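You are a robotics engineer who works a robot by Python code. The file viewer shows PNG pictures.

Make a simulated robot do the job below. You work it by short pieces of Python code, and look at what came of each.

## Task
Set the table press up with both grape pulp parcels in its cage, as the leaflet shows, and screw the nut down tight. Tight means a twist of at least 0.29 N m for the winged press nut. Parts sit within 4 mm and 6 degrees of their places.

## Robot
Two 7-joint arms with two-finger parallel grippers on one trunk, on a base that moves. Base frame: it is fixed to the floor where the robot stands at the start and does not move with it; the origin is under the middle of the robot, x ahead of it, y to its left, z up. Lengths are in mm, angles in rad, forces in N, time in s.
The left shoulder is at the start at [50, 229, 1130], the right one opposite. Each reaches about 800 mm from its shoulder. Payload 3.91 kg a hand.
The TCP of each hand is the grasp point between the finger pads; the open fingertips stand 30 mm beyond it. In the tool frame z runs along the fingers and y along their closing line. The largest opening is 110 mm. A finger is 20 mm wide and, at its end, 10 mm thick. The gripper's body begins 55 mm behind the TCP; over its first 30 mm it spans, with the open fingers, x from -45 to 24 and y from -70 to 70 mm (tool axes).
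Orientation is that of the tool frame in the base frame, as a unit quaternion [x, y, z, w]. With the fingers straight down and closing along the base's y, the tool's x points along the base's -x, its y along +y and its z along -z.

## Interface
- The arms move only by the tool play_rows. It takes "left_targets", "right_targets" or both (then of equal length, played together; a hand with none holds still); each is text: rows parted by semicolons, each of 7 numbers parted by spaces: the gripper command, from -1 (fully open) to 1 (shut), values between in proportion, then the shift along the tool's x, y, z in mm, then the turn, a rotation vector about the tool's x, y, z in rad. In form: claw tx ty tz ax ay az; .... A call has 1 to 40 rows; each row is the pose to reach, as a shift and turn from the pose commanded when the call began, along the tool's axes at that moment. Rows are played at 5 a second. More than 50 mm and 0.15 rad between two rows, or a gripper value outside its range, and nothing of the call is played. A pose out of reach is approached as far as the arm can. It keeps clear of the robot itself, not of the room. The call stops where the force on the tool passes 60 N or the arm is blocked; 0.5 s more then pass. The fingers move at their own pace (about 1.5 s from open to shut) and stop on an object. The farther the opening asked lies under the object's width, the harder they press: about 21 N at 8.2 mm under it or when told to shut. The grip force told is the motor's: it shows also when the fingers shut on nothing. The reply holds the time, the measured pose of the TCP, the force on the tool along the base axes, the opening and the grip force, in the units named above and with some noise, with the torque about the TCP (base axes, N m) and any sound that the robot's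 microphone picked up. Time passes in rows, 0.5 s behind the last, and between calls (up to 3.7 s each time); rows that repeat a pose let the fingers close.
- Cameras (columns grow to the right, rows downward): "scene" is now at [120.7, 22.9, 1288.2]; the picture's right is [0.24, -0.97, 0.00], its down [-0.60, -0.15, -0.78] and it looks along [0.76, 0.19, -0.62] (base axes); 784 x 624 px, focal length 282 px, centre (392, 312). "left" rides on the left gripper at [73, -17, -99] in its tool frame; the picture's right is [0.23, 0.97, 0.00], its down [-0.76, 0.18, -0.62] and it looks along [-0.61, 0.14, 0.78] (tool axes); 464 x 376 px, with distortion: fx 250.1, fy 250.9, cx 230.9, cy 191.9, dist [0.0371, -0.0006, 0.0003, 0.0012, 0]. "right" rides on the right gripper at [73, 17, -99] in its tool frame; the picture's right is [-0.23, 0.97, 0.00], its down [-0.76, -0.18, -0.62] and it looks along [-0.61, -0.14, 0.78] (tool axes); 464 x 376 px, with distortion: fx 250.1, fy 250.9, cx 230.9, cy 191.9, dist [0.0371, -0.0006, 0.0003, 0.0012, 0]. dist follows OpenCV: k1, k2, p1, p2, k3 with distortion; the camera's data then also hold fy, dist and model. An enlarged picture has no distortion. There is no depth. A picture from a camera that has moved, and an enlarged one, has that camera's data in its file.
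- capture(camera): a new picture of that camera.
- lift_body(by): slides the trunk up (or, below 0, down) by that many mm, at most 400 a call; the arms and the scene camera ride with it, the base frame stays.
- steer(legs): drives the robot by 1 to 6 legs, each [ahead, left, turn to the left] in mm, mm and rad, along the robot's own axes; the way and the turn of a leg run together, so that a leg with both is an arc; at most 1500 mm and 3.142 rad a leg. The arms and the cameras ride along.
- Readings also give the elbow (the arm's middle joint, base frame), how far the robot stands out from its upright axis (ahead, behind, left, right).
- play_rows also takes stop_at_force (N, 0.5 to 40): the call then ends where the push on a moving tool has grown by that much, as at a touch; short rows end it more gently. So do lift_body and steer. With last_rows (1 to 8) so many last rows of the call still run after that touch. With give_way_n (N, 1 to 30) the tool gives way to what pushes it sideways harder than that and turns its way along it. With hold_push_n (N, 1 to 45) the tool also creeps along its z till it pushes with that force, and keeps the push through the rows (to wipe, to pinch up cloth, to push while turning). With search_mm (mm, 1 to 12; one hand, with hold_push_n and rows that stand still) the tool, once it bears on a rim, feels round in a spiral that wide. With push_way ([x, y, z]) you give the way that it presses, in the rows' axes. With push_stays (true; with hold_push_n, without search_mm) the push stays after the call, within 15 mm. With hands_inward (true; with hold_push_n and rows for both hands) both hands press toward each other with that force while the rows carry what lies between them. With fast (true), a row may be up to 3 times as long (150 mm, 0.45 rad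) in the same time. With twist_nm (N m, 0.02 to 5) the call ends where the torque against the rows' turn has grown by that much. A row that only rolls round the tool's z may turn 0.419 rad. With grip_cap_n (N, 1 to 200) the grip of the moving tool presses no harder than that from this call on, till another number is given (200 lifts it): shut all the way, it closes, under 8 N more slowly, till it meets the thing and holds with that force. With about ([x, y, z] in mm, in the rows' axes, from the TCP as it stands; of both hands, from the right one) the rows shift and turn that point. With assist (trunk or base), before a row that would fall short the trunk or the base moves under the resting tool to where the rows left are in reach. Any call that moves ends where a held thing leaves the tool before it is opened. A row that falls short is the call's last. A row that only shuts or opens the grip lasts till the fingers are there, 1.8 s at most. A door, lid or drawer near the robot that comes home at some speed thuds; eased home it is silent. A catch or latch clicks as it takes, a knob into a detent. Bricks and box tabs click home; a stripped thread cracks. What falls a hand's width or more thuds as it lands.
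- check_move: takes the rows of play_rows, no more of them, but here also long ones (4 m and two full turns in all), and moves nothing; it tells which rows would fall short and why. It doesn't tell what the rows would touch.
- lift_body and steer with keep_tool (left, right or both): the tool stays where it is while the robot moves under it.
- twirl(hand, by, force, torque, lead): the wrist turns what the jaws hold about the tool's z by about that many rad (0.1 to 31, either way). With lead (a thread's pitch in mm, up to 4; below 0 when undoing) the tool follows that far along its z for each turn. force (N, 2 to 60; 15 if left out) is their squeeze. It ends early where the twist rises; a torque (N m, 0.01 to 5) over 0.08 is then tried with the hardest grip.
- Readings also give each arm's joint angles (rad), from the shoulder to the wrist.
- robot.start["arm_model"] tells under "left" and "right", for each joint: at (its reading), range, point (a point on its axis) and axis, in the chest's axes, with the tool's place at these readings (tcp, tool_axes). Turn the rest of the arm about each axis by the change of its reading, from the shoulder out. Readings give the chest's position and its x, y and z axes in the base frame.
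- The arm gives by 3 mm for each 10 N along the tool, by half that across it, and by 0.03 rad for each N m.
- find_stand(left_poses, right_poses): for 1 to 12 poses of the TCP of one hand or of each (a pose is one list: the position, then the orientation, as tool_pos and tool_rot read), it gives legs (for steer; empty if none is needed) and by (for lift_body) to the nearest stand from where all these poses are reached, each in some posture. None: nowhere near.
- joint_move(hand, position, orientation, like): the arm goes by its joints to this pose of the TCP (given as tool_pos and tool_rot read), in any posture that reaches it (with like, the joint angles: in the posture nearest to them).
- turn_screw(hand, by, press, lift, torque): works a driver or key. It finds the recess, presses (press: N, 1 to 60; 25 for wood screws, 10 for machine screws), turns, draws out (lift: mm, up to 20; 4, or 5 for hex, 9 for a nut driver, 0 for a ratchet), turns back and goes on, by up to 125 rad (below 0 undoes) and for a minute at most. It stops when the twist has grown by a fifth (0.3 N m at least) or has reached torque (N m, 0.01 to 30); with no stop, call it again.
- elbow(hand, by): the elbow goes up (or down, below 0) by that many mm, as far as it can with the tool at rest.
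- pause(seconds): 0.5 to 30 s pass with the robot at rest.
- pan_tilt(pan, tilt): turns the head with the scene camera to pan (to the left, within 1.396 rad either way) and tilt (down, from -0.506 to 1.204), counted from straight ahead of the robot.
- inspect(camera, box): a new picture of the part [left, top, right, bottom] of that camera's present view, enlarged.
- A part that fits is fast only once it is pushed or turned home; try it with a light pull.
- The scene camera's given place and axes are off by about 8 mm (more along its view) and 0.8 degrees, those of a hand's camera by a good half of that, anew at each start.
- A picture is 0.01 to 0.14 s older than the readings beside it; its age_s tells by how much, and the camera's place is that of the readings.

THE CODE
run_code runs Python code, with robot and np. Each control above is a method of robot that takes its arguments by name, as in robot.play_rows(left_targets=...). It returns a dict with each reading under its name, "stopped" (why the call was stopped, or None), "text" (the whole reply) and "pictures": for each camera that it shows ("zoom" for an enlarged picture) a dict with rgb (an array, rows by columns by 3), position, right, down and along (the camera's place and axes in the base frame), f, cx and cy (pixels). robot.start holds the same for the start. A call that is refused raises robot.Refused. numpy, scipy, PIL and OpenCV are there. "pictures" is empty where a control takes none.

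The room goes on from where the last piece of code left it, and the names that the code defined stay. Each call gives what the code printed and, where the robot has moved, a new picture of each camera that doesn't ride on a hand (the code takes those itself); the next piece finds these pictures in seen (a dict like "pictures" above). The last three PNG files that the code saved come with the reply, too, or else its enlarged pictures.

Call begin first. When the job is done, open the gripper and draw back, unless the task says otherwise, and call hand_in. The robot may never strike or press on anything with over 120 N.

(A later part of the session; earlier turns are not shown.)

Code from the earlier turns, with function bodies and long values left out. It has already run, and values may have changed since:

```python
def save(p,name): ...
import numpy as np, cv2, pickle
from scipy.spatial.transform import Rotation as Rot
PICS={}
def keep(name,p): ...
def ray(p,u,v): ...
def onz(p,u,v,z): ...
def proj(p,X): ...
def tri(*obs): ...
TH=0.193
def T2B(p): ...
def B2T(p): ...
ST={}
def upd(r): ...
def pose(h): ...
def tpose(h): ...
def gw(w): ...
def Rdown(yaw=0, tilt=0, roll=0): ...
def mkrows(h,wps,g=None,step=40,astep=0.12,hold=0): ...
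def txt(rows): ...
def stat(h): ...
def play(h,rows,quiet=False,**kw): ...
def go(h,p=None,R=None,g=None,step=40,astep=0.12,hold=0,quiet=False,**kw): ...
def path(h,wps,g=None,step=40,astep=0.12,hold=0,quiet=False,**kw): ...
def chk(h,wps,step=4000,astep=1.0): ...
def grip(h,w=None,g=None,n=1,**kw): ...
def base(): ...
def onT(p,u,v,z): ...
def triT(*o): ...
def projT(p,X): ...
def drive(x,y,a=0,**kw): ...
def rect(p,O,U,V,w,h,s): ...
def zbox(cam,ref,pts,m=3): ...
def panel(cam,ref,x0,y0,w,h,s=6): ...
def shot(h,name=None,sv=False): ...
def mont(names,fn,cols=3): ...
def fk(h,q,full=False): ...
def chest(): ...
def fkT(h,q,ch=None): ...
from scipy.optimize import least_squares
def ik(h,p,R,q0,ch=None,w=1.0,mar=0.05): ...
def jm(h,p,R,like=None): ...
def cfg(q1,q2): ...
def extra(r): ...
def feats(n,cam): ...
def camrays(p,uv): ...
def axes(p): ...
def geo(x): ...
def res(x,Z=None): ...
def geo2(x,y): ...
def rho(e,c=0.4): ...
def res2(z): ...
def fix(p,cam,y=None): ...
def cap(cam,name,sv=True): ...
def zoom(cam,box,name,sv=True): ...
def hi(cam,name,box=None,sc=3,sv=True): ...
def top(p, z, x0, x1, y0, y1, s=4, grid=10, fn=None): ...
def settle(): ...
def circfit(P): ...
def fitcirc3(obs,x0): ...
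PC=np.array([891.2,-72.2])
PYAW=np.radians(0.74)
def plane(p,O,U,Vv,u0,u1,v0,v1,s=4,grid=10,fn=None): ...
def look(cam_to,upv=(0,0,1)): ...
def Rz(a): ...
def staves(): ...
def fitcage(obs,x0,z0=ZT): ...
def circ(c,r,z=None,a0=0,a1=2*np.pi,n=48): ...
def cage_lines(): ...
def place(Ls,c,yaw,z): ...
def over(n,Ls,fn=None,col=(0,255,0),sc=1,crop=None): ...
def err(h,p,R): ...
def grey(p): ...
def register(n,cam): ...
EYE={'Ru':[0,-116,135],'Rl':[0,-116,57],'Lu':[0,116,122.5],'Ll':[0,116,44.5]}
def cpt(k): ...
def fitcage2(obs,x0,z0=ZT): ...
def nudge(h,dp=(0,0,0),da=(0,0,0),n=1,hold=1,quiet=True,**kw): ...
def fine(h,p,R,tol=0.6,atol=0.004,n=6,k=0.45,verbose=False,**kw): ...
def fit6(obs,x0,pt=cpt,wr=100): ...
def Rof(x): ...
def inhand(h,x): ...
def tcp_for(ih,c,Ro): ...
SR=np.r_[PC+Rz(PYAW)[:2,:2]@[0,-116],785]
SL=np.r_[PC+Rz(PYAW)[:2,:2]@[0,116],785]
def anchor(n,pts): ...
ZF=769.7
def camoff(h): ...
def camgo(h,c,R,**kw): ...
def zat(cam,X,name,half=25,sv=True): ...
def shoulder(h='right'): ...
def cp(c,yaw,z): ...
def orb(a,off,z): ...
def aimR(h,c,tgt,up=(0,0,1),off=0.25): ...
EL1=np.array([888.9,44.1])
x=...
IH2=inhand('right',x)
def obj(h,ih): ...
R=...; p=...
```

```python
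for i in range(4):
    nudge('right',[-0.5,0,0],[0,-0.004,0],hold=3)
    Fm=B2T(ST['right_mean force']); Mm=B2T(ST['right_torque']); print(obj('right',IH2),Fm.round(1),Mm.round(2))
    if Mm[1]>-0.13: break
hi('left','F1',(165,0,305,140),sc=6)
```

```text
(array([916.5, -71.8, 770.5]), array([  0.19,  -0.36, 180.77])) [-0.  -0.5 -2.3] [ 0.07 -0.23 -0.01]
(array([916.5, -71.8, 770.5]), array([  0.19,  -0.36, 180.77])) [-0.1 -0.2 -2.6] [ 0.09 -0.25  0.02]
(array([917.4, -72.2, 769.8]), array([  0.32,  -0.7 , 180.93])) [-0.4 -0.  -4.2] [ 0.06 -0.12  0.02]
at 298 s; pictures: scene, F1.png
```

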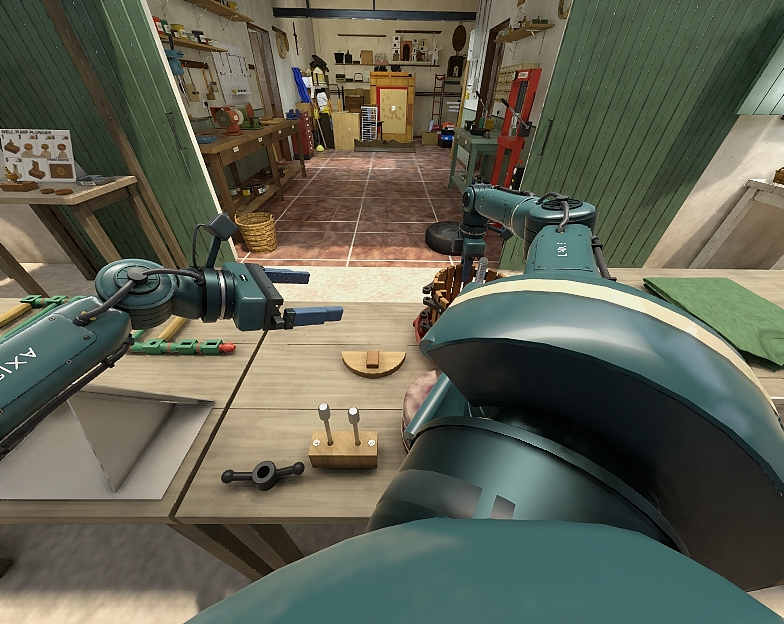

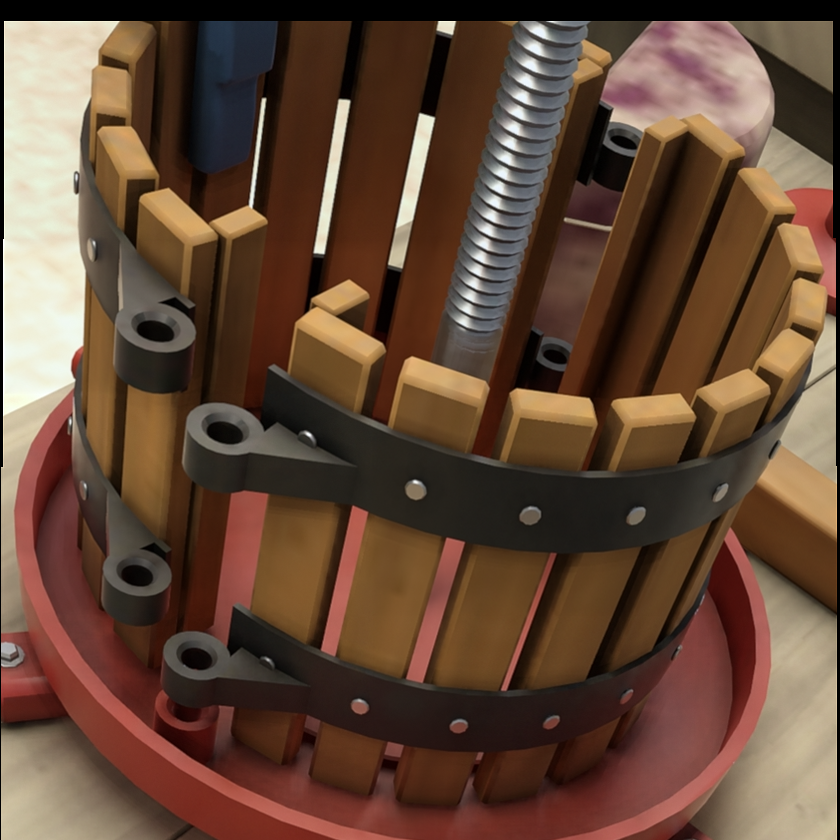

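```python
p,R=tpose('right'); c0,_=obj('right',IH2); IH2=(R.T@(np.r_[c0[:2],ZF]-p),R.T@Rot.from_rotvec([0.001,-0.001,0]).as_matrix()@Rz(np.radians(180.93)))
for off in (22,18,14,10,6,3):
    p,R=orb(PYAW,off,ZF+0.3); e,a=err('right',p,R)
    r=nudge('right',[e[0],e[1]*.45,e[2]*.45],a*0.4,n=2,hold=3)
    Fm=B2T(ST['right_mean force']); print(off,obj('right',IH2),Fm.round(1),B2T(ST['right_torque']).round(2))
    if Fm[0]>3: break
hi('left','F1',(165,0,305,140),sc=6)
```

```text
22 (array([914.2, -69.5, 768.5]), array([  0.06,  -0.06, 180.93])) [ 0.   0.  -2.7] [-0.11 -0.22  0.01]
18 (array([908.5, -72.4, 770. ]), array([ -0.18,   0.05, 180.36])) [ 0.2 -0.1 -2.6] [ 0.22 -0.27 -0.04]
14 (array([905.3, -72.7, 769.4]), array([ -0.27,  -0.03, 180.36])) [ 1.  -0.5 -2.5] [ 0.13 -0.25 -0.05]
10 (array([902.2, -73.4, 769.2]), array([ -0.18,   0.05, 180.93])) [ 0.1 -0.1 -4.4] [-0.06 -0.28 -0.03]
6 (array([896.3, -73.3, 769.4]), array([ -0.18,   0.05, 180.93])) [ 0.4  0.  -5.1] [-0.04 -0.27  0.  ]
3 (array([894.9, -72.9, 769.8]), array([ -0.09,   0.12, 181.09])) [ 0.   0.2 -5.2] [-0.01 -0.2  -0.01]
at 305 s; pictures: scene, F1.png
```

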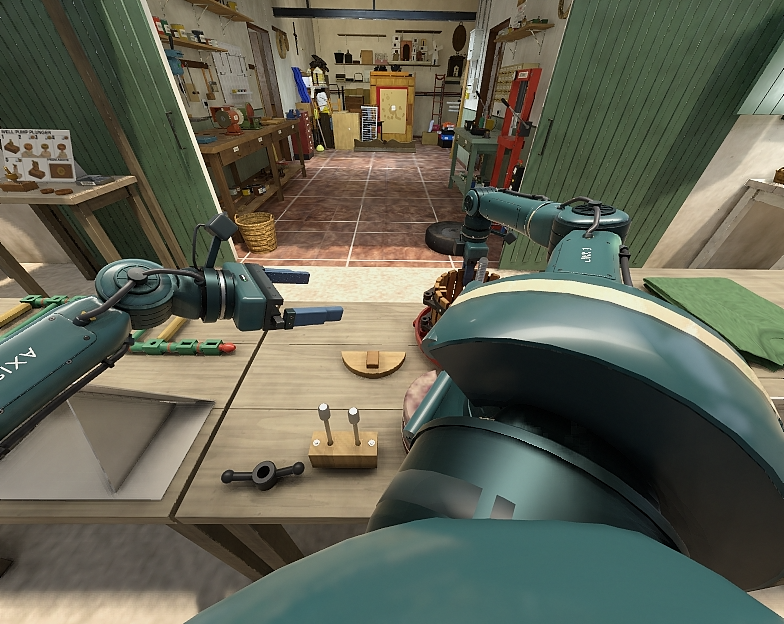

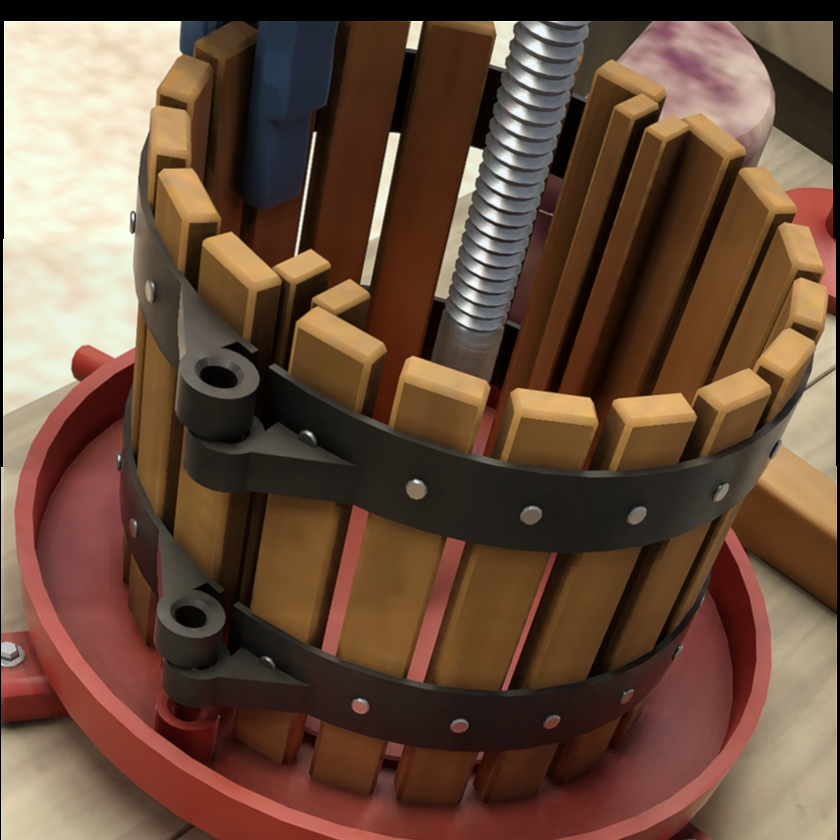

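```python
anchor('F1',[(227,431,[*EL1,ZF+122.5]),(197,657,[*EL1,ZF+44.5])])
for nm,(u,v,z) in dict(eyeU=(220,376,135),eyeL=(191,615,57),fin1L=(340,295,150),fin2L=(302,265,150),fin1R=(666,130,150),fin2R=(634,106,150),st1L=(340,333,150),st2L=(241,260,150),st1R=(712,135,150),st2R=(630,80,150)).items():
    print(nm,(Rz(-PYAW)@(onT('F1',u,v,ZF+z)-[*PC,0]))[:2].round(1))
```

```text
F1 anchor mrad [[0.6, -2.5, 2.8], [-1.5, -4.5, 1.8]]
eyeU [  5.1 114.3]
eyeL [  3.8 116.3]
fin1L [-3.4 79.2]
fin2L [11.  78.3]
fin1R [ -2.9 -82.3]
fin2R [ 11.2 -83.7]
st1L [-14.2  91.8]
st2L [21.2 91.4]
st1R [-12.8 -95.3]
st2R [ 21.4 -96. ]
at 305 s; pictures: none, as the robot has not moved
```

```python
def creep(h,ih,c,Ro,n=6,tol=0.45,k=0.4,zk=0.4,fx=4):
    for i in range(n):
        p,R=tcp_for(ih,c,Ro); e,a=err(h,p,R)
        if np.linalg.norm(e[:2])<tol and np.linalg.norm(a)<0.006: break
        nudge(h,[e[0]*k,e[1]*k,e[2]*zk],a*0.35,hold=3); Fm=B2T(ST[h+'_mean force']); print(obj(h,ih),Fm.round(1))
        if np.linalg.norm(Fm[:2])>fx: break
creep('right',IH2,[PC[0]+0.4,PC[1],ZF-0.3],Rz(np.pi+np.radians(1.0)),n=5,tol=0.6)
hi('left','F1',(165,0,305,140),sc=6)
```

```text
(array([893.2, -73.1, 769.1]), array([ -0.18,   0.05, 180.93])) [ 0.1  0.1 -5.1]
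(array([891.6, -71.9, 770.1]), array([ -0.18,   0.05, 180.93])) [ 0.   0.4 -5.3]
at 307 s; pictures: scene, F1.png
```

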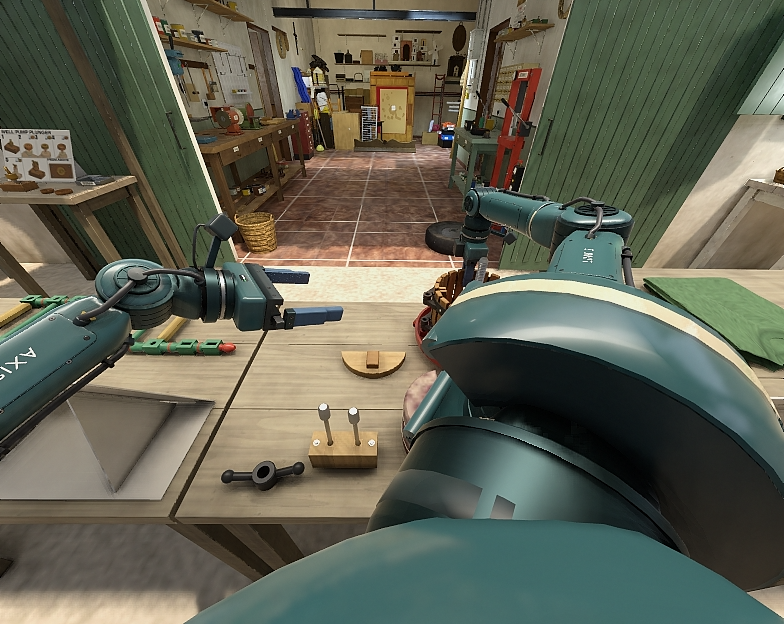

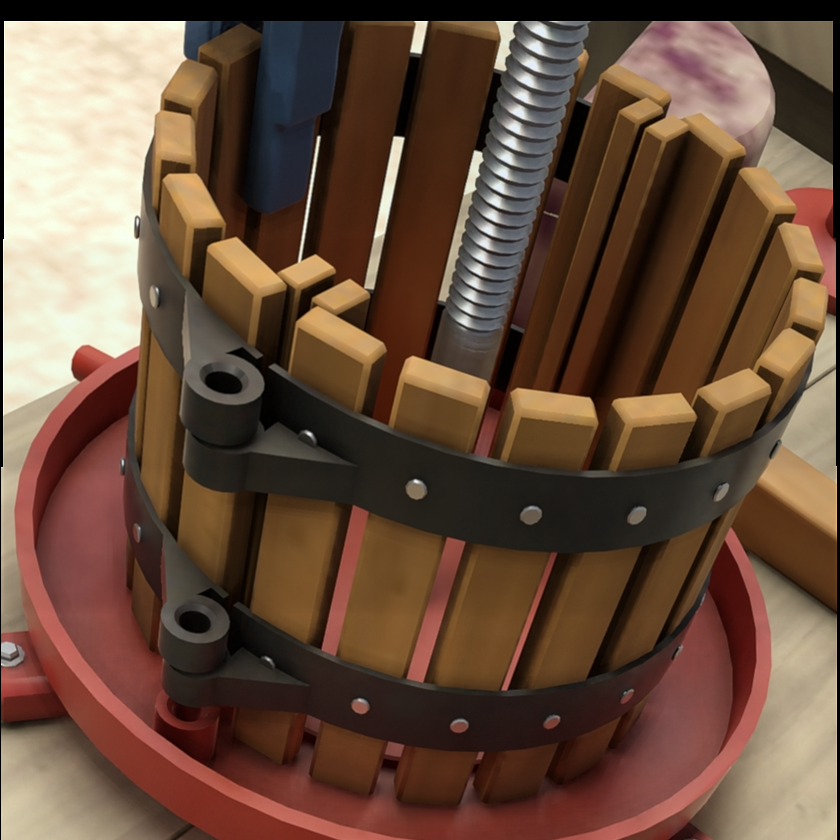

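```python
for i in range(4):
    nudge('right',[-0.35 if i<2 else 0,0,-0.6],hold=3); Fm=B2T(ST['right_mean force']); print(obj('right',IH2),Fm.round(1))
    if Fm[2]>-2.5: break
grip('right',40); p,R=tpose('right')
go('right',p+[0,0,165],R,step=15)
camgo('right',[*SR[:2],1170],Rdown(2.0,-0.2),hold=2,g=-1); zat('right',SR+[0,0,60],'E2',sv=False); print(B2T(PICS['E2']['position']))
camgo('right',[*SL[:2],1170],Rdown(2.0,-0.2),hold=2); zat('right',SL+[0,0,60],'E1',sv=False); print(B2T(PICS['E1']['position']))
Ls=[circ(S,r,z) for S in(SL,SR) for z,r in ((785,4.75),(ZF+135,10.5))]
mont([over('E1',Ls,sc=2),over('E2',Ls,sc=2)],'m.png',2)
```

```text
(array([891.6, -72. , 770.1]), array([ -0.18,   0.05, 180.93])) [ 0.1  0.2 -5.4]
(array([891.4, -71.5, 769.7]), array([ -0.02,   0.03, 181.09])) [ 0.5  0.1 -2.9]
(array([891.4, -71.5, 769.7]), array([ -0.02,   0.03, 181.09])) [ 0.5  0.5 -2.4]
right t 310.7 p [985.8 -69.4 902.2] z [ 0.007 -0.002 -1.   ] yaw 1.578 w 40.5 gf 0.0 F [ 0.2 -0.5  0. ] M [0.02 0.03 0.  ] stop: None
right t 313.4 p [ 987.4  -69.9 1068.5] z [ 0.003 -0.    -1.   ] yaw 1.575 w 40.5 gf 0.1 F [-0.4  0.5  0.6] M [-0.   -0.02  0.02] stop: None
right t 315.0 p [ 881.4 -131.  1060.4] z [ 0.083 -0.18  -0.98 ] yaw 1.996 w 109.4 gf 0.1 F [ 0.5 -0.5 -0.2] M [-0.02  0.    0.04] stop: None
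[ 891.936 -190.261 1170.241]
right t 318.2 p [ 877.   104.1 1060.4] z [ 0.084 -0.18  -0.98 ] yaw 2.003 w 109.4 gf 0.1 F [-0.8 -0.5 -0.4] M [0.01 0.01 0.01] stop: None
[ 889.526   45.517 1168.838]
at 318 s; pictures: scene, m.png
```

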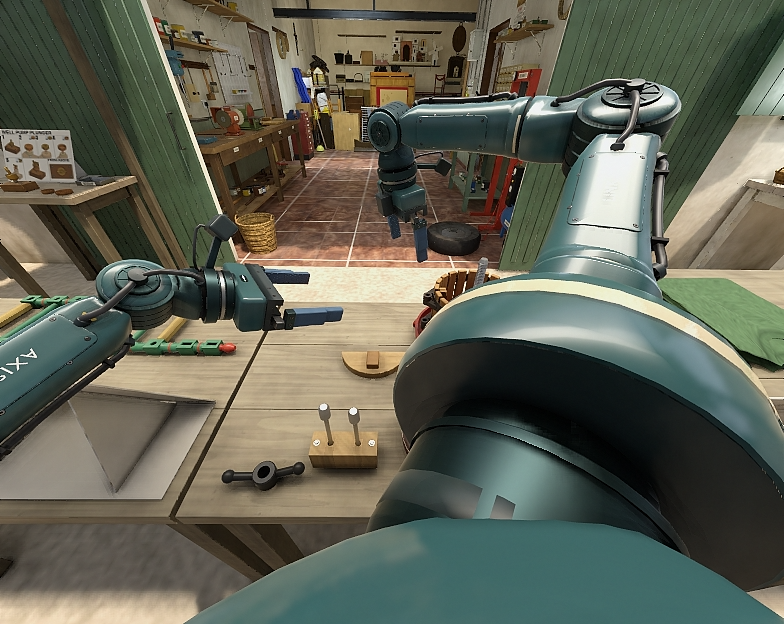

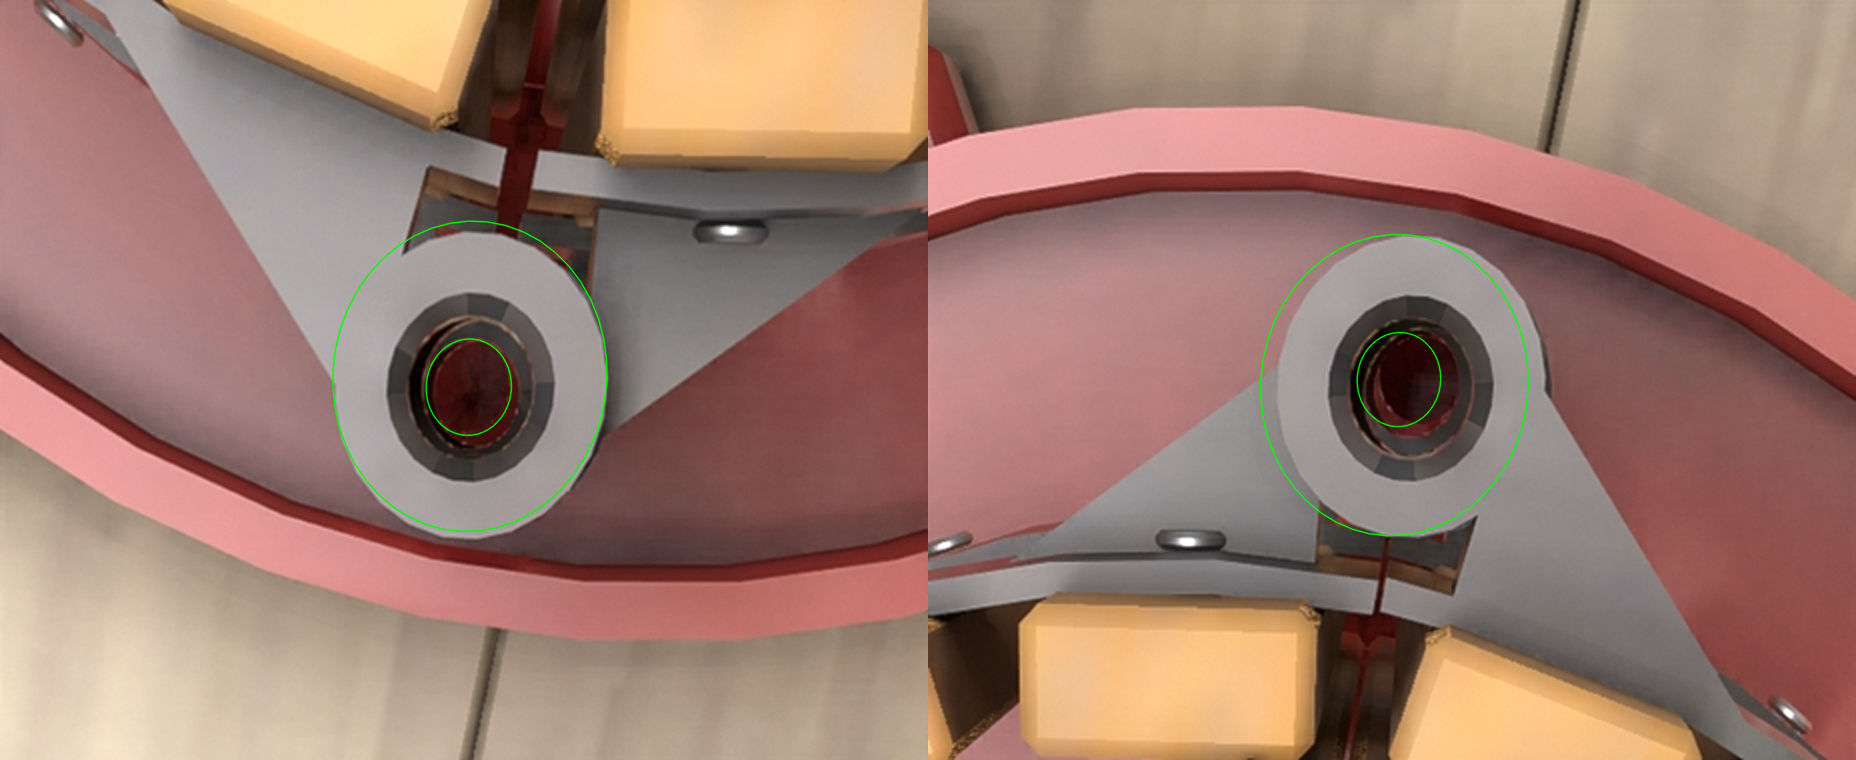

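```python
def body(p,yaw=0,tilt=0):
    x,y,a=ST['robot x, y, heading']; b=B2T([x,y,0]); a-=TH
    return b+Rz(a)@np.array(p,float),Rdown(yaw+a,tilt)
path('left',[([600,380,1150],Rdown(1.9,0.8)),([400,520,1170],Rdown(1.5,0.2)),body([350,290,1160],0.6)])
go('right',*body([430,-170,1150],0.8))
drive(195,100,1.0); drive(195,100,0.0); drive(303,70,0.0,stop_at_force=10)
upd(robot.pan_tilt(pan=0.0,tilt=0.75)); stat('left'); stat('right'); print(ST['left_joint angles'],ST['right_joint angles'])
```

```text
left t 320.1 p [ 646.5  318.5 1089.1] z [ 0.228 -0.255 -0.94 ] yaw 2.074 w 109.9 gf 0.0 F [-1.   0.3  1.1] M [-0.01 -0.03  0.04] stop: None
  >> left hand out of reach, approached as far as the arm can: row 8 (row 8: joint 2 at its end (1 is at the shoulder); short by 6.0 mm and 0.07 rad)
right t 322.2 p [ 676.2  297.3 1121.7] z [-0.093 -0.003 -0.996] yaw 1.839 w 109.4 gf 0.0 F [34.6 -8.4 -2.3] M [ 1.12  4.15 -0.49] stop: None
  >> right hand out of reach, approached as far as the arm can: row 8 (row 8: the arm would meet the other arm; short by 6.0 mm and 0.0 rad)
base T [213.9 114.6] hd 1.001 chest z 1137.3 out [494.0, 295.0, 295.0, 526.0] travel [-357.0, 146.0] elb [ 287.  458. 1232.] [ 680.   -0. 1326.]
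stop: None
base T [198.4 102.2] hd 1.002 chest z 1136.2 out [494.0, 295.0, 295.0, 526.0] travel [-357.0, 146.0] elb [ 265.  445. 1230.] [ 660.  -13. 1326.]
base T [198.4 102.2] hd 1.002 chest z 1136.2 out [494.0, 295.0, 295.0, 526.0] travel [-357.0, 146.0] elb [ 265.  445. 1230.] [ 660.  -13. 1326.]
stop: None
base T [194.   94.2] hd -0.011 chest z 1137.4 out [495.0, 295.0, 295.0, 527.0] travel [-357.0, 146.0] elb [ 521.  221. 1231.] [ 345. -358. 1327.]
base T [194.   94.2] hd -0.011 chest z 1137.4 out [495.0, 295.0, 295.0, 527.0] travel [-357.0, 146.0] elb [ 521.  221. 1231.] [ 345. -358. 1327.]
stop: None
base T [303.7  73.1] hd 0.001 chest z 1136.7 out [495.0, 295.0, 295.0, 526.0] travel [-357.0, 146.0] elb [ 630.  198. 1232.] [ 453. -379. 1325.]
left t 331.2 p [ 726.7 -168.7 1103.3] z [-0.059 -0.467 -0.882] yaw 1.114 w 109.9 gf 0.0 F [-7.7 34.9  2.2] M [-5.   -0.91 -0.66] stop: None
right t 331.2 p [ 705.5 -216.6 1121.8] z [-0.06   0.081 -0.995] yaw 0.831 w 109.4 gf 0.0 F [  7.3 -35.8  -2.7] M [ 4.23  0.84 -0.44] stop: None
[1.906, -0.272, -1.573, 0.976, -1.045, 1.227, -0.824] [-0.424, 2.304, 0.602, 1.799, 2.323, -1.484, -0.274]
at 331 s; pictures: scene
```

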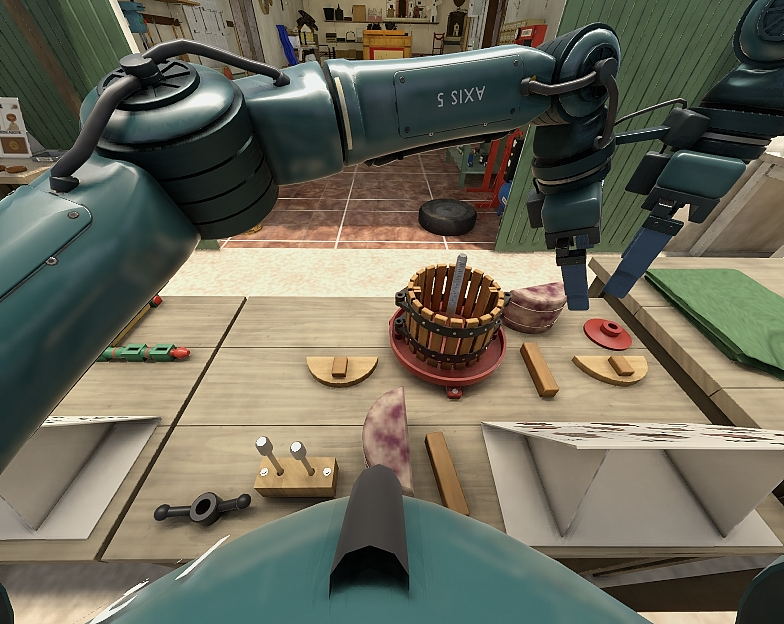

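```python
class Short(Exception): pass
_play=play
def play(h,rows,quiet=False,allow=False,**kw):
    r=_play(h,rows,quiet,**kw)
    if not allow and ('out of reach' in r['text'] or (r['stopped'] and 'stop_at_force' not in kw and 'twist_nm' not in kw)):
        stat(h); raise Short(h)
    return r
nudge('left',[-10,60,0],n=4,quiet=False,allow=True); stat('right')
```

```text
left t 332.5 p [ 698.3 -120.2 1100.2] z [-0.105 -0.351 -0.931] yaw 1.081 w 109.9 gf 0.1 F [2.8 1.6 5.3] M [-0.46  0.52  0.13] stop: None
right t 332.5 p [ 703.2 -207.1 1121.3] z [-0.02  -0.047 -0.999] yaw 0.860 w 109.4 gf 0.0 F [-2.5 -1.7 -5.7] M [-0.01 -0.5   0.19] stop: None
at 332 s; pictures: scene
```

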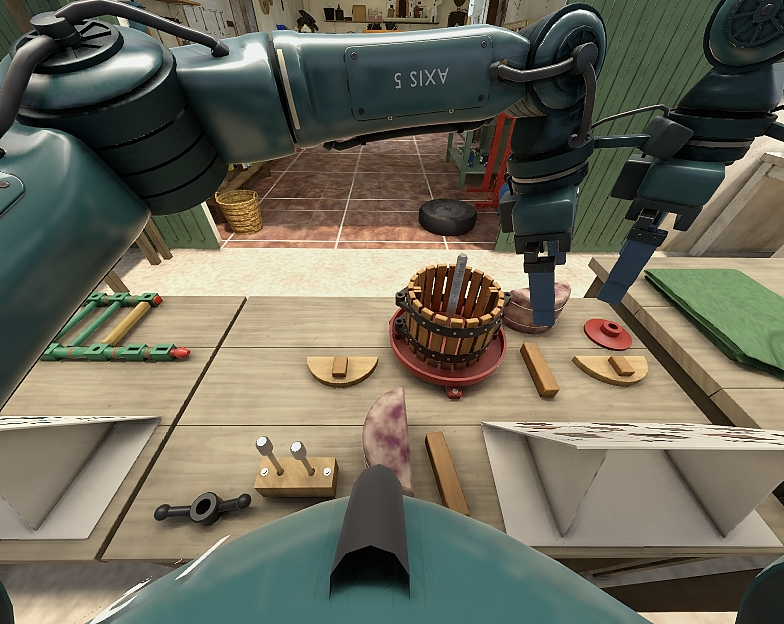

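```python
nudge('left',[-5,70,10],n=4,quiet=False); stat('right')
go('left',[690,250,1130],Rdown(0.8)); stat('right'); print(ST['left_joint angles'],ST['right_joint angles']); base()
cap('left','a'); register('a','left');
```

```text
left t 333.6 p [ 692.8  -52.  1110.6] z [-0.088 -0.331 -0.939] yaw 1.071 w 109.9 gf 0.1 F [-1.2  0.6  0.4] M [-0.02 -0.02  0.01] stop: None
right t 333.6 p [ 702.7 -207.6 1123.6] z [-0.035 -0.046 -0.998] yaw 0.853 w 109.4 gf 0.1 F [-0.1 -0.8  1.3] M [-0.    0.03 -0.03] stop: None
left t 335.7 p [ 688.7  253.4 1130.4] z [ 0.  0. -1.] yaw 0.799 w 109.9 gf 0.0 F [ 0.3  0.5 -0.6] M [ 0.02 -0.01  0.  ] stop: None
right t 335.7 p [ 702.8 -208.  1123.5] z [-0.035 -0.046 -0.998] yaw 0.854 w 109.4 gf 0.0 F [0.2 0.5 0. ] M [ 0.02 -0.02 -0.04] stop: None
[2.096, 0.812, -1.602, 1.913, -1.107, 1.773, -1.194] [-0.407, 2.382, 0.604, 1.841, 2.271, -1.48, -0.229]
base T [303.7  73.1] hd -0.001 chest z 1137.2 out [464.0, 295.0, 500.0, 509.0] travel [-357.0, 146.0] elb [ 552.  511. 1250.] [ 459. -362. 1344.]
a n 99 inl 78 rot mrad [-3.2  1.6  1.5] shift [1.2 0.8 0.8]
at 336 s; pictures: scene, a.png
```

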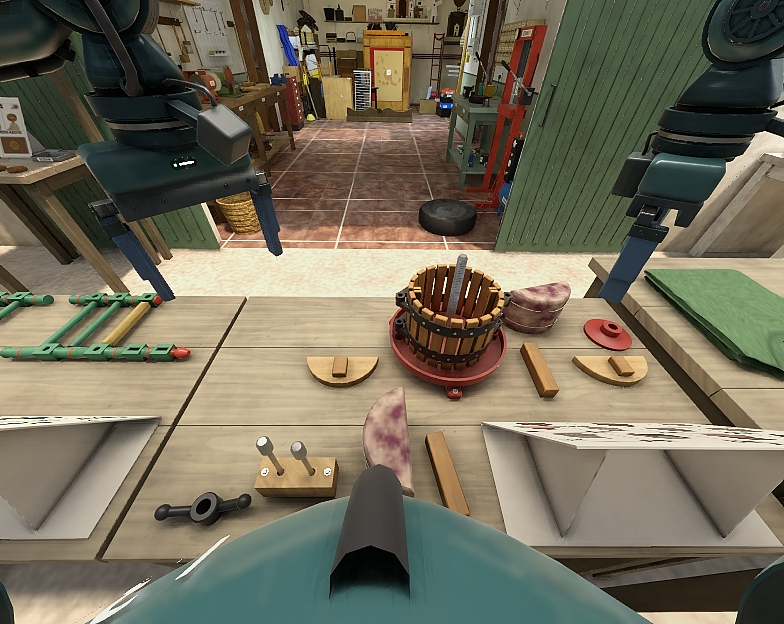

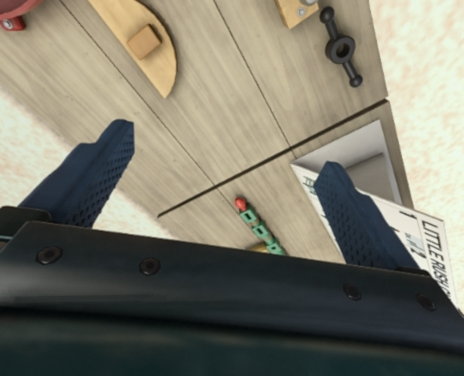

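```python
drive(220,160,0); upd(robot.lift_body(by=110)); base()
def cfg(h,q1,q2):
    best=None
    for q3 in np.linspace(-2.5,2.5,201):
        P,R,pts=fkT(h,[q1,q2,q3,1.8,0,0,0]); d=pts[5]-pts[3]
        sc=abs(d[2]-110)+(1e3 if d[0]<0 else 0)
        if best is None or sc<best[0]: best=(sc,q3,pts[5])
    return best
Rw=Rdown(0.3,0.5); qs=[]
for q1,q2 in [(0.3,1.7),(2.2,1.45)]:
    sc,q3,w=cfg('right',q1,q2); p=w+Rw[:,2]*190
    q,e,ea=ik('right',p,Rw,np.array([q1,q2,q3,1.8,1.8,-1.5,0.3])); print(q,e,ea,p); qs.append((q,p))
q0=np.array(ST['right_joint angles'])
for qa,qb in((q0,qs[0][0]),(qs[0][0],qs[1][0])):
  for s in np.linspace(0,1,5):
    P,R,pts=fkT('right',qa+(qb-qa)*s); print(P.round(),pts[3].round())
```

```text
base T [303.7  73.1] hd -0.001 chest z 1137.2 out [464.0, 295.0, 500.0, 509.0] travel [-357.0, 146.0] elb [ 552.  511. 1250.] [ 459. -362. 1344.]
stop: None
base T [221.9 158.9] hd -0.005 chest z 1137.6 out [463.0, 295.0, 500.0, 508.0] travel [-357.0, 146.0] elb [ 466.  602. 1250.] [ 374. -273. 1347.]
base T [221.6 159.1] hd -0.005 chest z 1245.9 out [464.0, 295.0, 500.0, 508.0] travel [-467.0, 36.0] elb [ 471.  603. 1360.] [ 378. -273. 1454.]
[ 0.278  1.679  0.139  1.8    1.8   -1.451 -0.04 ] 0.0020026088751005015 5.582401757184111e-06 [ 637.871 -297.336 1234.348]
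[ 2.199  1.45  -1.799  1.8    1.706 -1.439  0.064] 0.0007954664490314602 2.921978729406546e-06 [ 671.526 -264.618 1219.616]
[ 621. -120. 1232.] [ 377. -273. 1453.]
[ 626. -185. 1253.] [ 331. -312. 1428.]
[ 625. -239. 1259.] [ 297. -343. 1389.]
[ 627. -278. 1251.] [ 278. -364. 1339.]
[ 638. -297. 1234.] [ 278. -376. 1286.]
[ 638. -297. 1234.] [ 278. -376. 1286.]
[ 638. -302. 1218.] [ 276. -378. 1265.]
[ 649. -290. 1207.] [ 289. -378. 1253.]
[ 663. -272. 1208.] [ 307. -376. 1257.]
[ 672. -265. 1220.] [ 317. -374. 1276.]
at 339 s; pictures: scene
```

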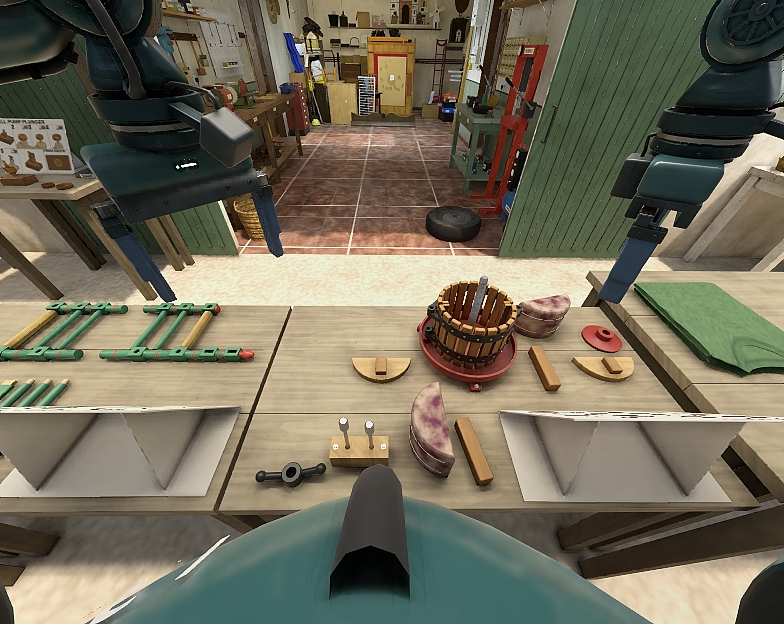

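```python
jm('right',qs[0][1],Rw,qs[0][0]); jm('right',qs[1][1],Rw,qs[1][0])
go('right',[700,-80,1220],Rdown(0.8)); print(ST['right_joint angles'])
upd(robot.lift_body(by=-110)); drive(302,90,0,stop_at_force=10); stat('right'); stat('left')
```

```text
right t 341.3 p [ 636.8 -296.2 1234.9] z [ 0.458  0.139 -0.878] yaw 0.301 w 109.4 gf 0.2 F [-0.8 -0.4 -0.1] M [0.   0.02 0.  ] stop: None
[0.291, 1.662, 0.129, 1.806, 1.782, -1.456, -0.037]
right t 345.6 p [ 672.1 -264.8 1222.7] z [ 0.46   0.147 -0.876] yaw 0.303 w 109.4 gf 0.1 F [0.9 0.9 0.5] M [-0.02  0.04 -0.04] stop: None
[1.915, 1.461, -1.51, 1.808, 1.677, -1.45, 0.066]
right t 347.3 p [ 695.9  -79.  1214. ] z [ 0.001 -0.01  -1.   ] yaw 0.799 w 109.4 gf 0.1 F [ 0.1  0.2 -0.4] M [-0.03 -0.04  0.02] stop: None
[1.908, 0.801, -1.564, 1.606, 1.812, -1.815, 0.03]
base T [221.6 159.1] hd -0.005 chest z 1144.1 out [534.0, 295.0, 501.0, 501.0] travel [-365.0, 138.0] elb [ 470.  601. 1256.] [ 482. -280. 1223.]
stop: None
base T [302.2  90.1] hd 0.001 chest z 1145.2 out [535.0, 295.0, 501.0, 501.0] travel [-365.0, 138.0] elb [ 542.  535. 1255.] [ 564. -344. 1222.]
right t 352.3 p [ 776.2 -145.3 1105.1] z [ 0.004 -0.007 -1.   ] yaw 0.809 w 109.4 gf 0.1 F [-0.4  0.1 -0.1] M [ 0.02 -0.01 -0.01] stop: None
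left t 352.3 p [ 681.4  273.9 1129.8] z [ 0.001  0.004 -1.   ] yaw 0.813 w 109.9 gf 0.1 F [-0.2 -0.2  2. ] M [0.03 0.01 0.05] stop: None
at 352 s; pictures: scene
```

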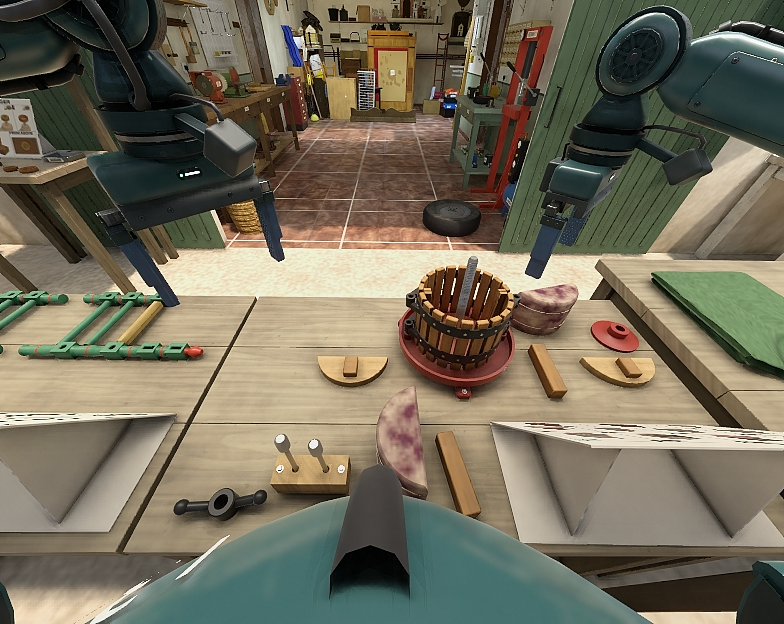

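```python
go('left',[700,500,1150],Rdown(0.3))
Rp=Rdown(np.pi/2)
chk('right',[([650,100,1080],Rp),([578,191,980],Rp),([578,191,905],Rp),([578,191,1000],Rp),([700,100,1100],Rp),([893,-188,1100],Rp),([893,-188,938],Rp)])
chk('right',[([650,100,1080],Rp),([578,241,980],Rp),([578,241,905],Rp),([578,241,1000],Rp),([890,44,1100],Rp),([890,44,938],Rp)])
hi('scene','G1',(255,420,365,505),sc=6)
```

```text
left t 354.0 p [ 703.4  499.7 1153.5] z [-0.002 -0.002 -1.   ] yaw 0.294 w 109.9 gf 0.1 F [-0.3  0.3 -0.4] M [ 0.01  0.02 -0.01] stop: None
every row is in reach
every row is in reach
at 354 s; pictures: scene, G1.png
```

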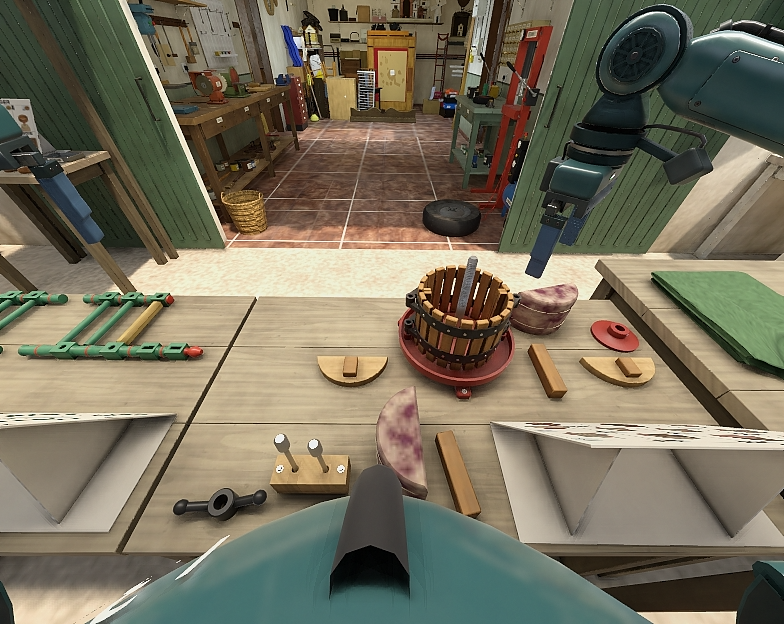

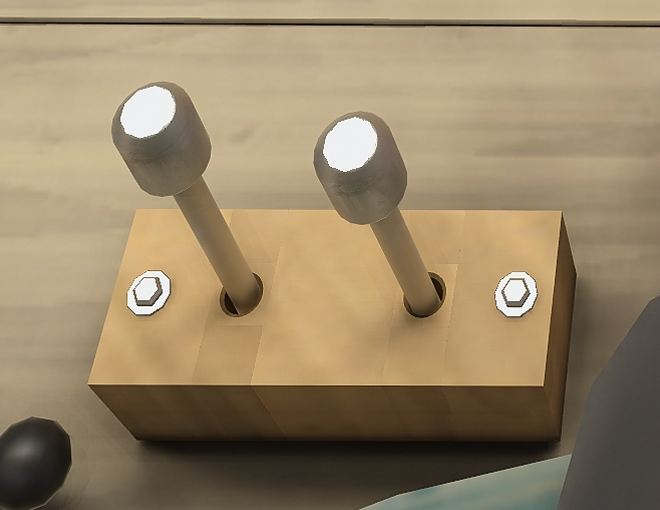

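```python
print(onT('G1',350,144,897),onT('G1',148,111,897),onT('G1',424,295,790.5),onT('G1',241,294,790.5))
path('right',[([680,60,1080],Rp),([578,191.3,1000],Rp),([578,191.3,960],Rp)],g=gw(40),step=25,hold=2); base()
hi('right','G2',(140,40,330,230),sc=4)
def pinL(top,d=(0,0,-1),L=150):
    top=np.array(top,float); d=np.array(d,float); d/=np.linalg.norm(d); a=np.cross(d,[0,1,0]); a/=np.linalg.norm(a); b=np.cross(d,a); t=np.linspace(0,2*np.pi,25)[:,None]
    c=lambda s,r: top+d*s+r*(np.cos(t)*a+np.sin(t)*b)
    return [c(0,6),c(3,8.5),c(27,8.5),c(L,3.5),np.array([top,top+d*L])]
over('G2',pinL([574,191.5,897],[4.2,-0.3,-106],106)+pinL([581.6,239.6,897],[-3.1,1.2,-106],106),'G2.png');
```

```text
[575.097 190.564 897.   ] [581.997 238.688 897.   ] [577.618 189.54  790.5  ] [577.357 239.287 790.5  ]
right t 358.6 p [577.4 190.8 959.5] z [-0.002 -0.001 -1.   ] yaw 1.565 w 39.8 gf 0.1 F [ 0.1  0.2 -0.3] M [ 0.04 -0.02  0.02] stop: None
base T [302.2  90. ] hd 0.001 chest z 1147.1 out [456.0, 295.0, 572.0, 295.0] travel [-365.0, 138.0] elb [ 453.  604. 1210.] [ 653.  -98. 1190.]
at 359 s; pictures: scene, G2.png
```

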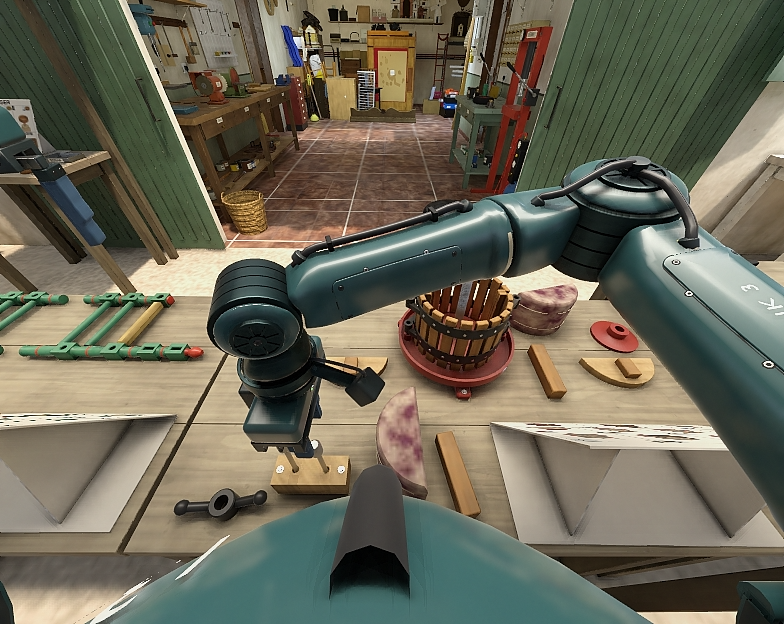

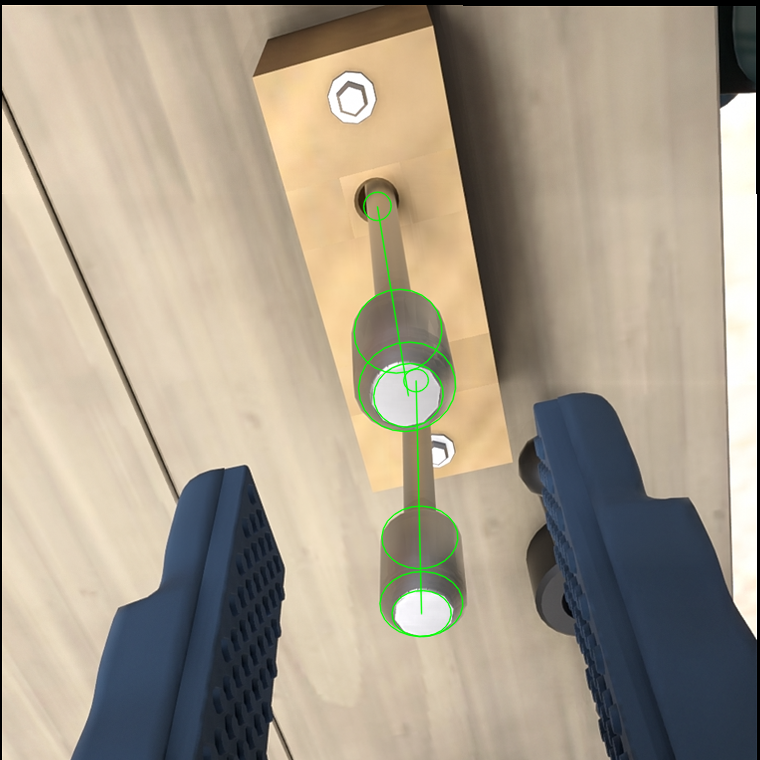

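```python
pp=np.array([577.6,191.0,903])
go('right',pp,Rp,step=8,hold=1,stop_at_force=4); fine('right',pp,Rp,n=4)
grip('right',g=1); settle(); stat('right')
go('right',pp+[0,0,75],Rp,step=6,hold=1,stop_at_force=6)
go('right',[640,170,1040],Rp,step=20,hold=2); settle()
hi('right','G2',(180,40,300,200),sc=5); cap('scene','a')
```

```text
right t 361.4 p [576.9 192.5 902.8] z [ 0.001 -0.002 -1.   ] yaw 1.575 w 39.8 gf 0.0 F [ 0.5 -0.8 -1.1] M [ 0.04 -0.03  0.04] stop: None
  fine right 3 err [-0.3  0.3 -0.5] [0.    0.    0.006] F [-0.2  0.2  0.3] M [-0.   -0.01  0.04]
right t 364.2 p [577.9 190.7 903.5] z [ 0.  0. -1.] yaw 1.575 w 17.1 gf 21.6 F [ 0.4 -0.1  0.4] M [ 0.01  0.02 -0.02] stop: None
right t 364.7 p [577.9 190.7 903.5] z [ 0.  0. -1.] yaw 1.575 w 17.1 gf 20.9 F [ 1.4  0.4 -0.3] M [-0.02 -0.01  0.04] stop: None
right t 368.1 p [576.3 192.3 980. ] z [-0.004  0.007 -1.   ] yaw 1.568 w 17.1 gf 20.5 F [ 0.2 -0.6 -0.1] M [-0.02  0.01 -0.01] stop: None
right t 369.6 p [ 639.7  168.  1039.2] z [ 0.004 -0.002 -1.   ] yaw 1.565 w 17.1 gf 21.1 F [-0.7 -1.1 -1.2] M [ 0.    0.02 -0.03] stop: None
at 370 s; pictures: scene, G2.png, a.png
```

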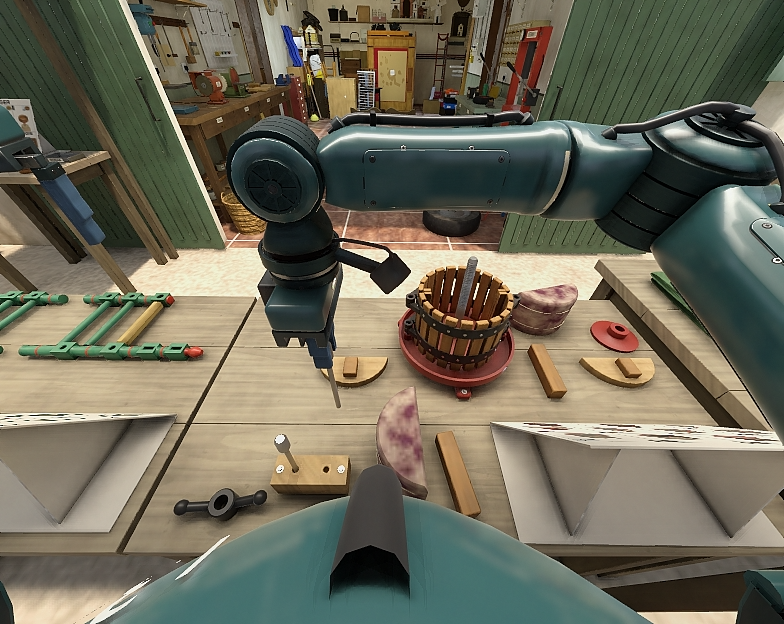

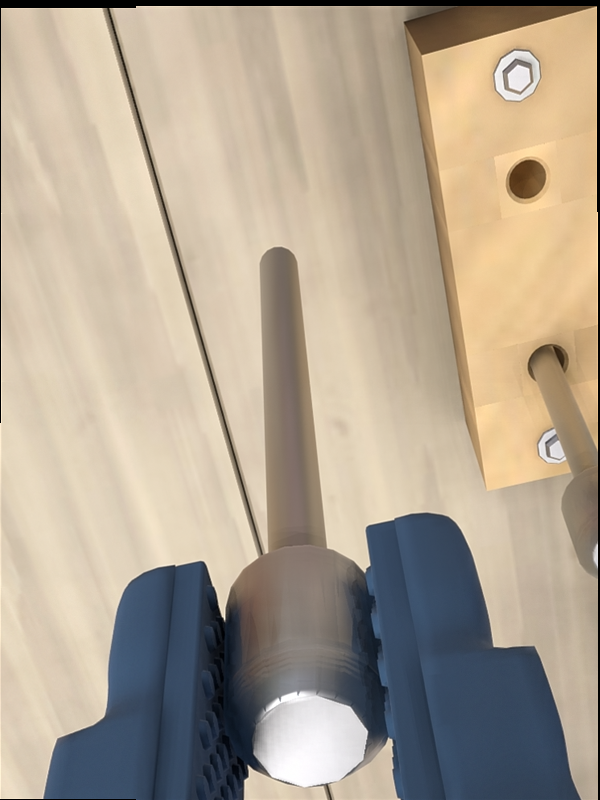

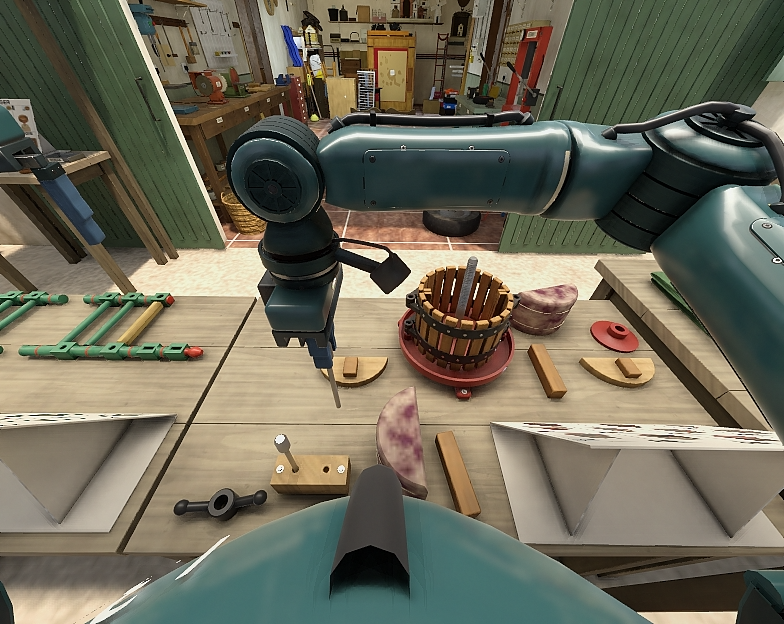

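```python
hi('scene','G3',(300,340,370,420),sc=6)
def edgeax(n,p0,p1,half):
    # centre line of a rod between two rough picture points, from its two strongest edges
    g=cv2.GaussianBlur(PICS[n]['rgb'].astype(np.float32),(0,0),1.0); p0=np.array(p0,float); p1=np.array(p1,float); d=(p1-p0)/np.linalg.norm(p1-p0); nn=np.array([-d[1],d[0]]); C=[]
    s=np.arange(-half,half,0.25)
    for t in np.linspace(0,1,30):
        q=p0+(p1-p0)*t; xy=(q+s[:,None]*nn).astype(np.float32)
        v=cv2.remap(g,xy[None,:,0],xy[None,:,1],cv2.INTER_LINEAR)[0]; gr=np.linalg.norm(v[4:]-v[:-4],axis=1); ss=s[2:-2]
        a=ss[ss<-half/4][gr[ss<-half/4].argmax()]; b=ss[ss>half/4][gr[ss>half/4].argmax()]; C.append((t,(a+b)/2,b-a))
    C=np.array(C); f=least_squares(lambda x:x[0]+x[1]*C[:,0]-C[:,1],[0,0],loss='cauchy',f_scale=0.5).x
    print(n,'off',f.round(1),'width',np.median(C[:5,2]),np.median(C[-5:,2])); return p0+nn*f[0],p1+nn*(f[0]+f[1])
```

```text
at 370 s; pictures: G3.png
```

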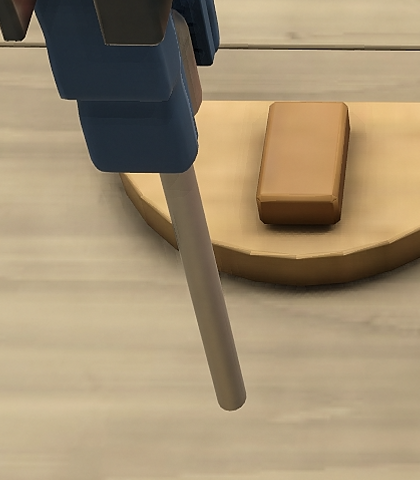

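```python
def rodaxis(h,a,b):
    N=[];O=[]
    for n,p0,p1,half in(a,b):
        q0,q1=edgeax(n,p0,p1,half); o,d0=ray(n,*q0); _,d1=ray(n,*q1); nn=np.cross(d0,d1); N.append(B2T(nn/np.linalg.norm(nn))); O.append(B2T(o))
    p,R=tpose(h); out=[]
    for z in(30,150):
        X=np.linalg.solve(np.array([N[0],N[1],R[:,2]]),[N[0]@O[0],N[1]@O[1],R[:,2]@p+z]); out.append(R.T@(X-p))
    return np.array(out)
ax=rodaxis('right',('G2',(280,275),(296,530),42),('G3',(231,392),(178,182),26)); print(ax)
p,R=tpose('right'); X,e=triT(('G2',279,265),('G3',232,398)); print(R.T@(X-p),e)
```

```text
G2 off [ 1.3 -1.1] width 39.25 56.0
G3 off [-0.7  1.8] width 29.75 34.0
[[ -0.118  -0.098  30.   ]
 [  0.283  -0.779 150.   ]]
[ -0.16   -0.651 157.362] [0.7, 0.7]
at 370 s; pictures: none, as the robot has not moved
```

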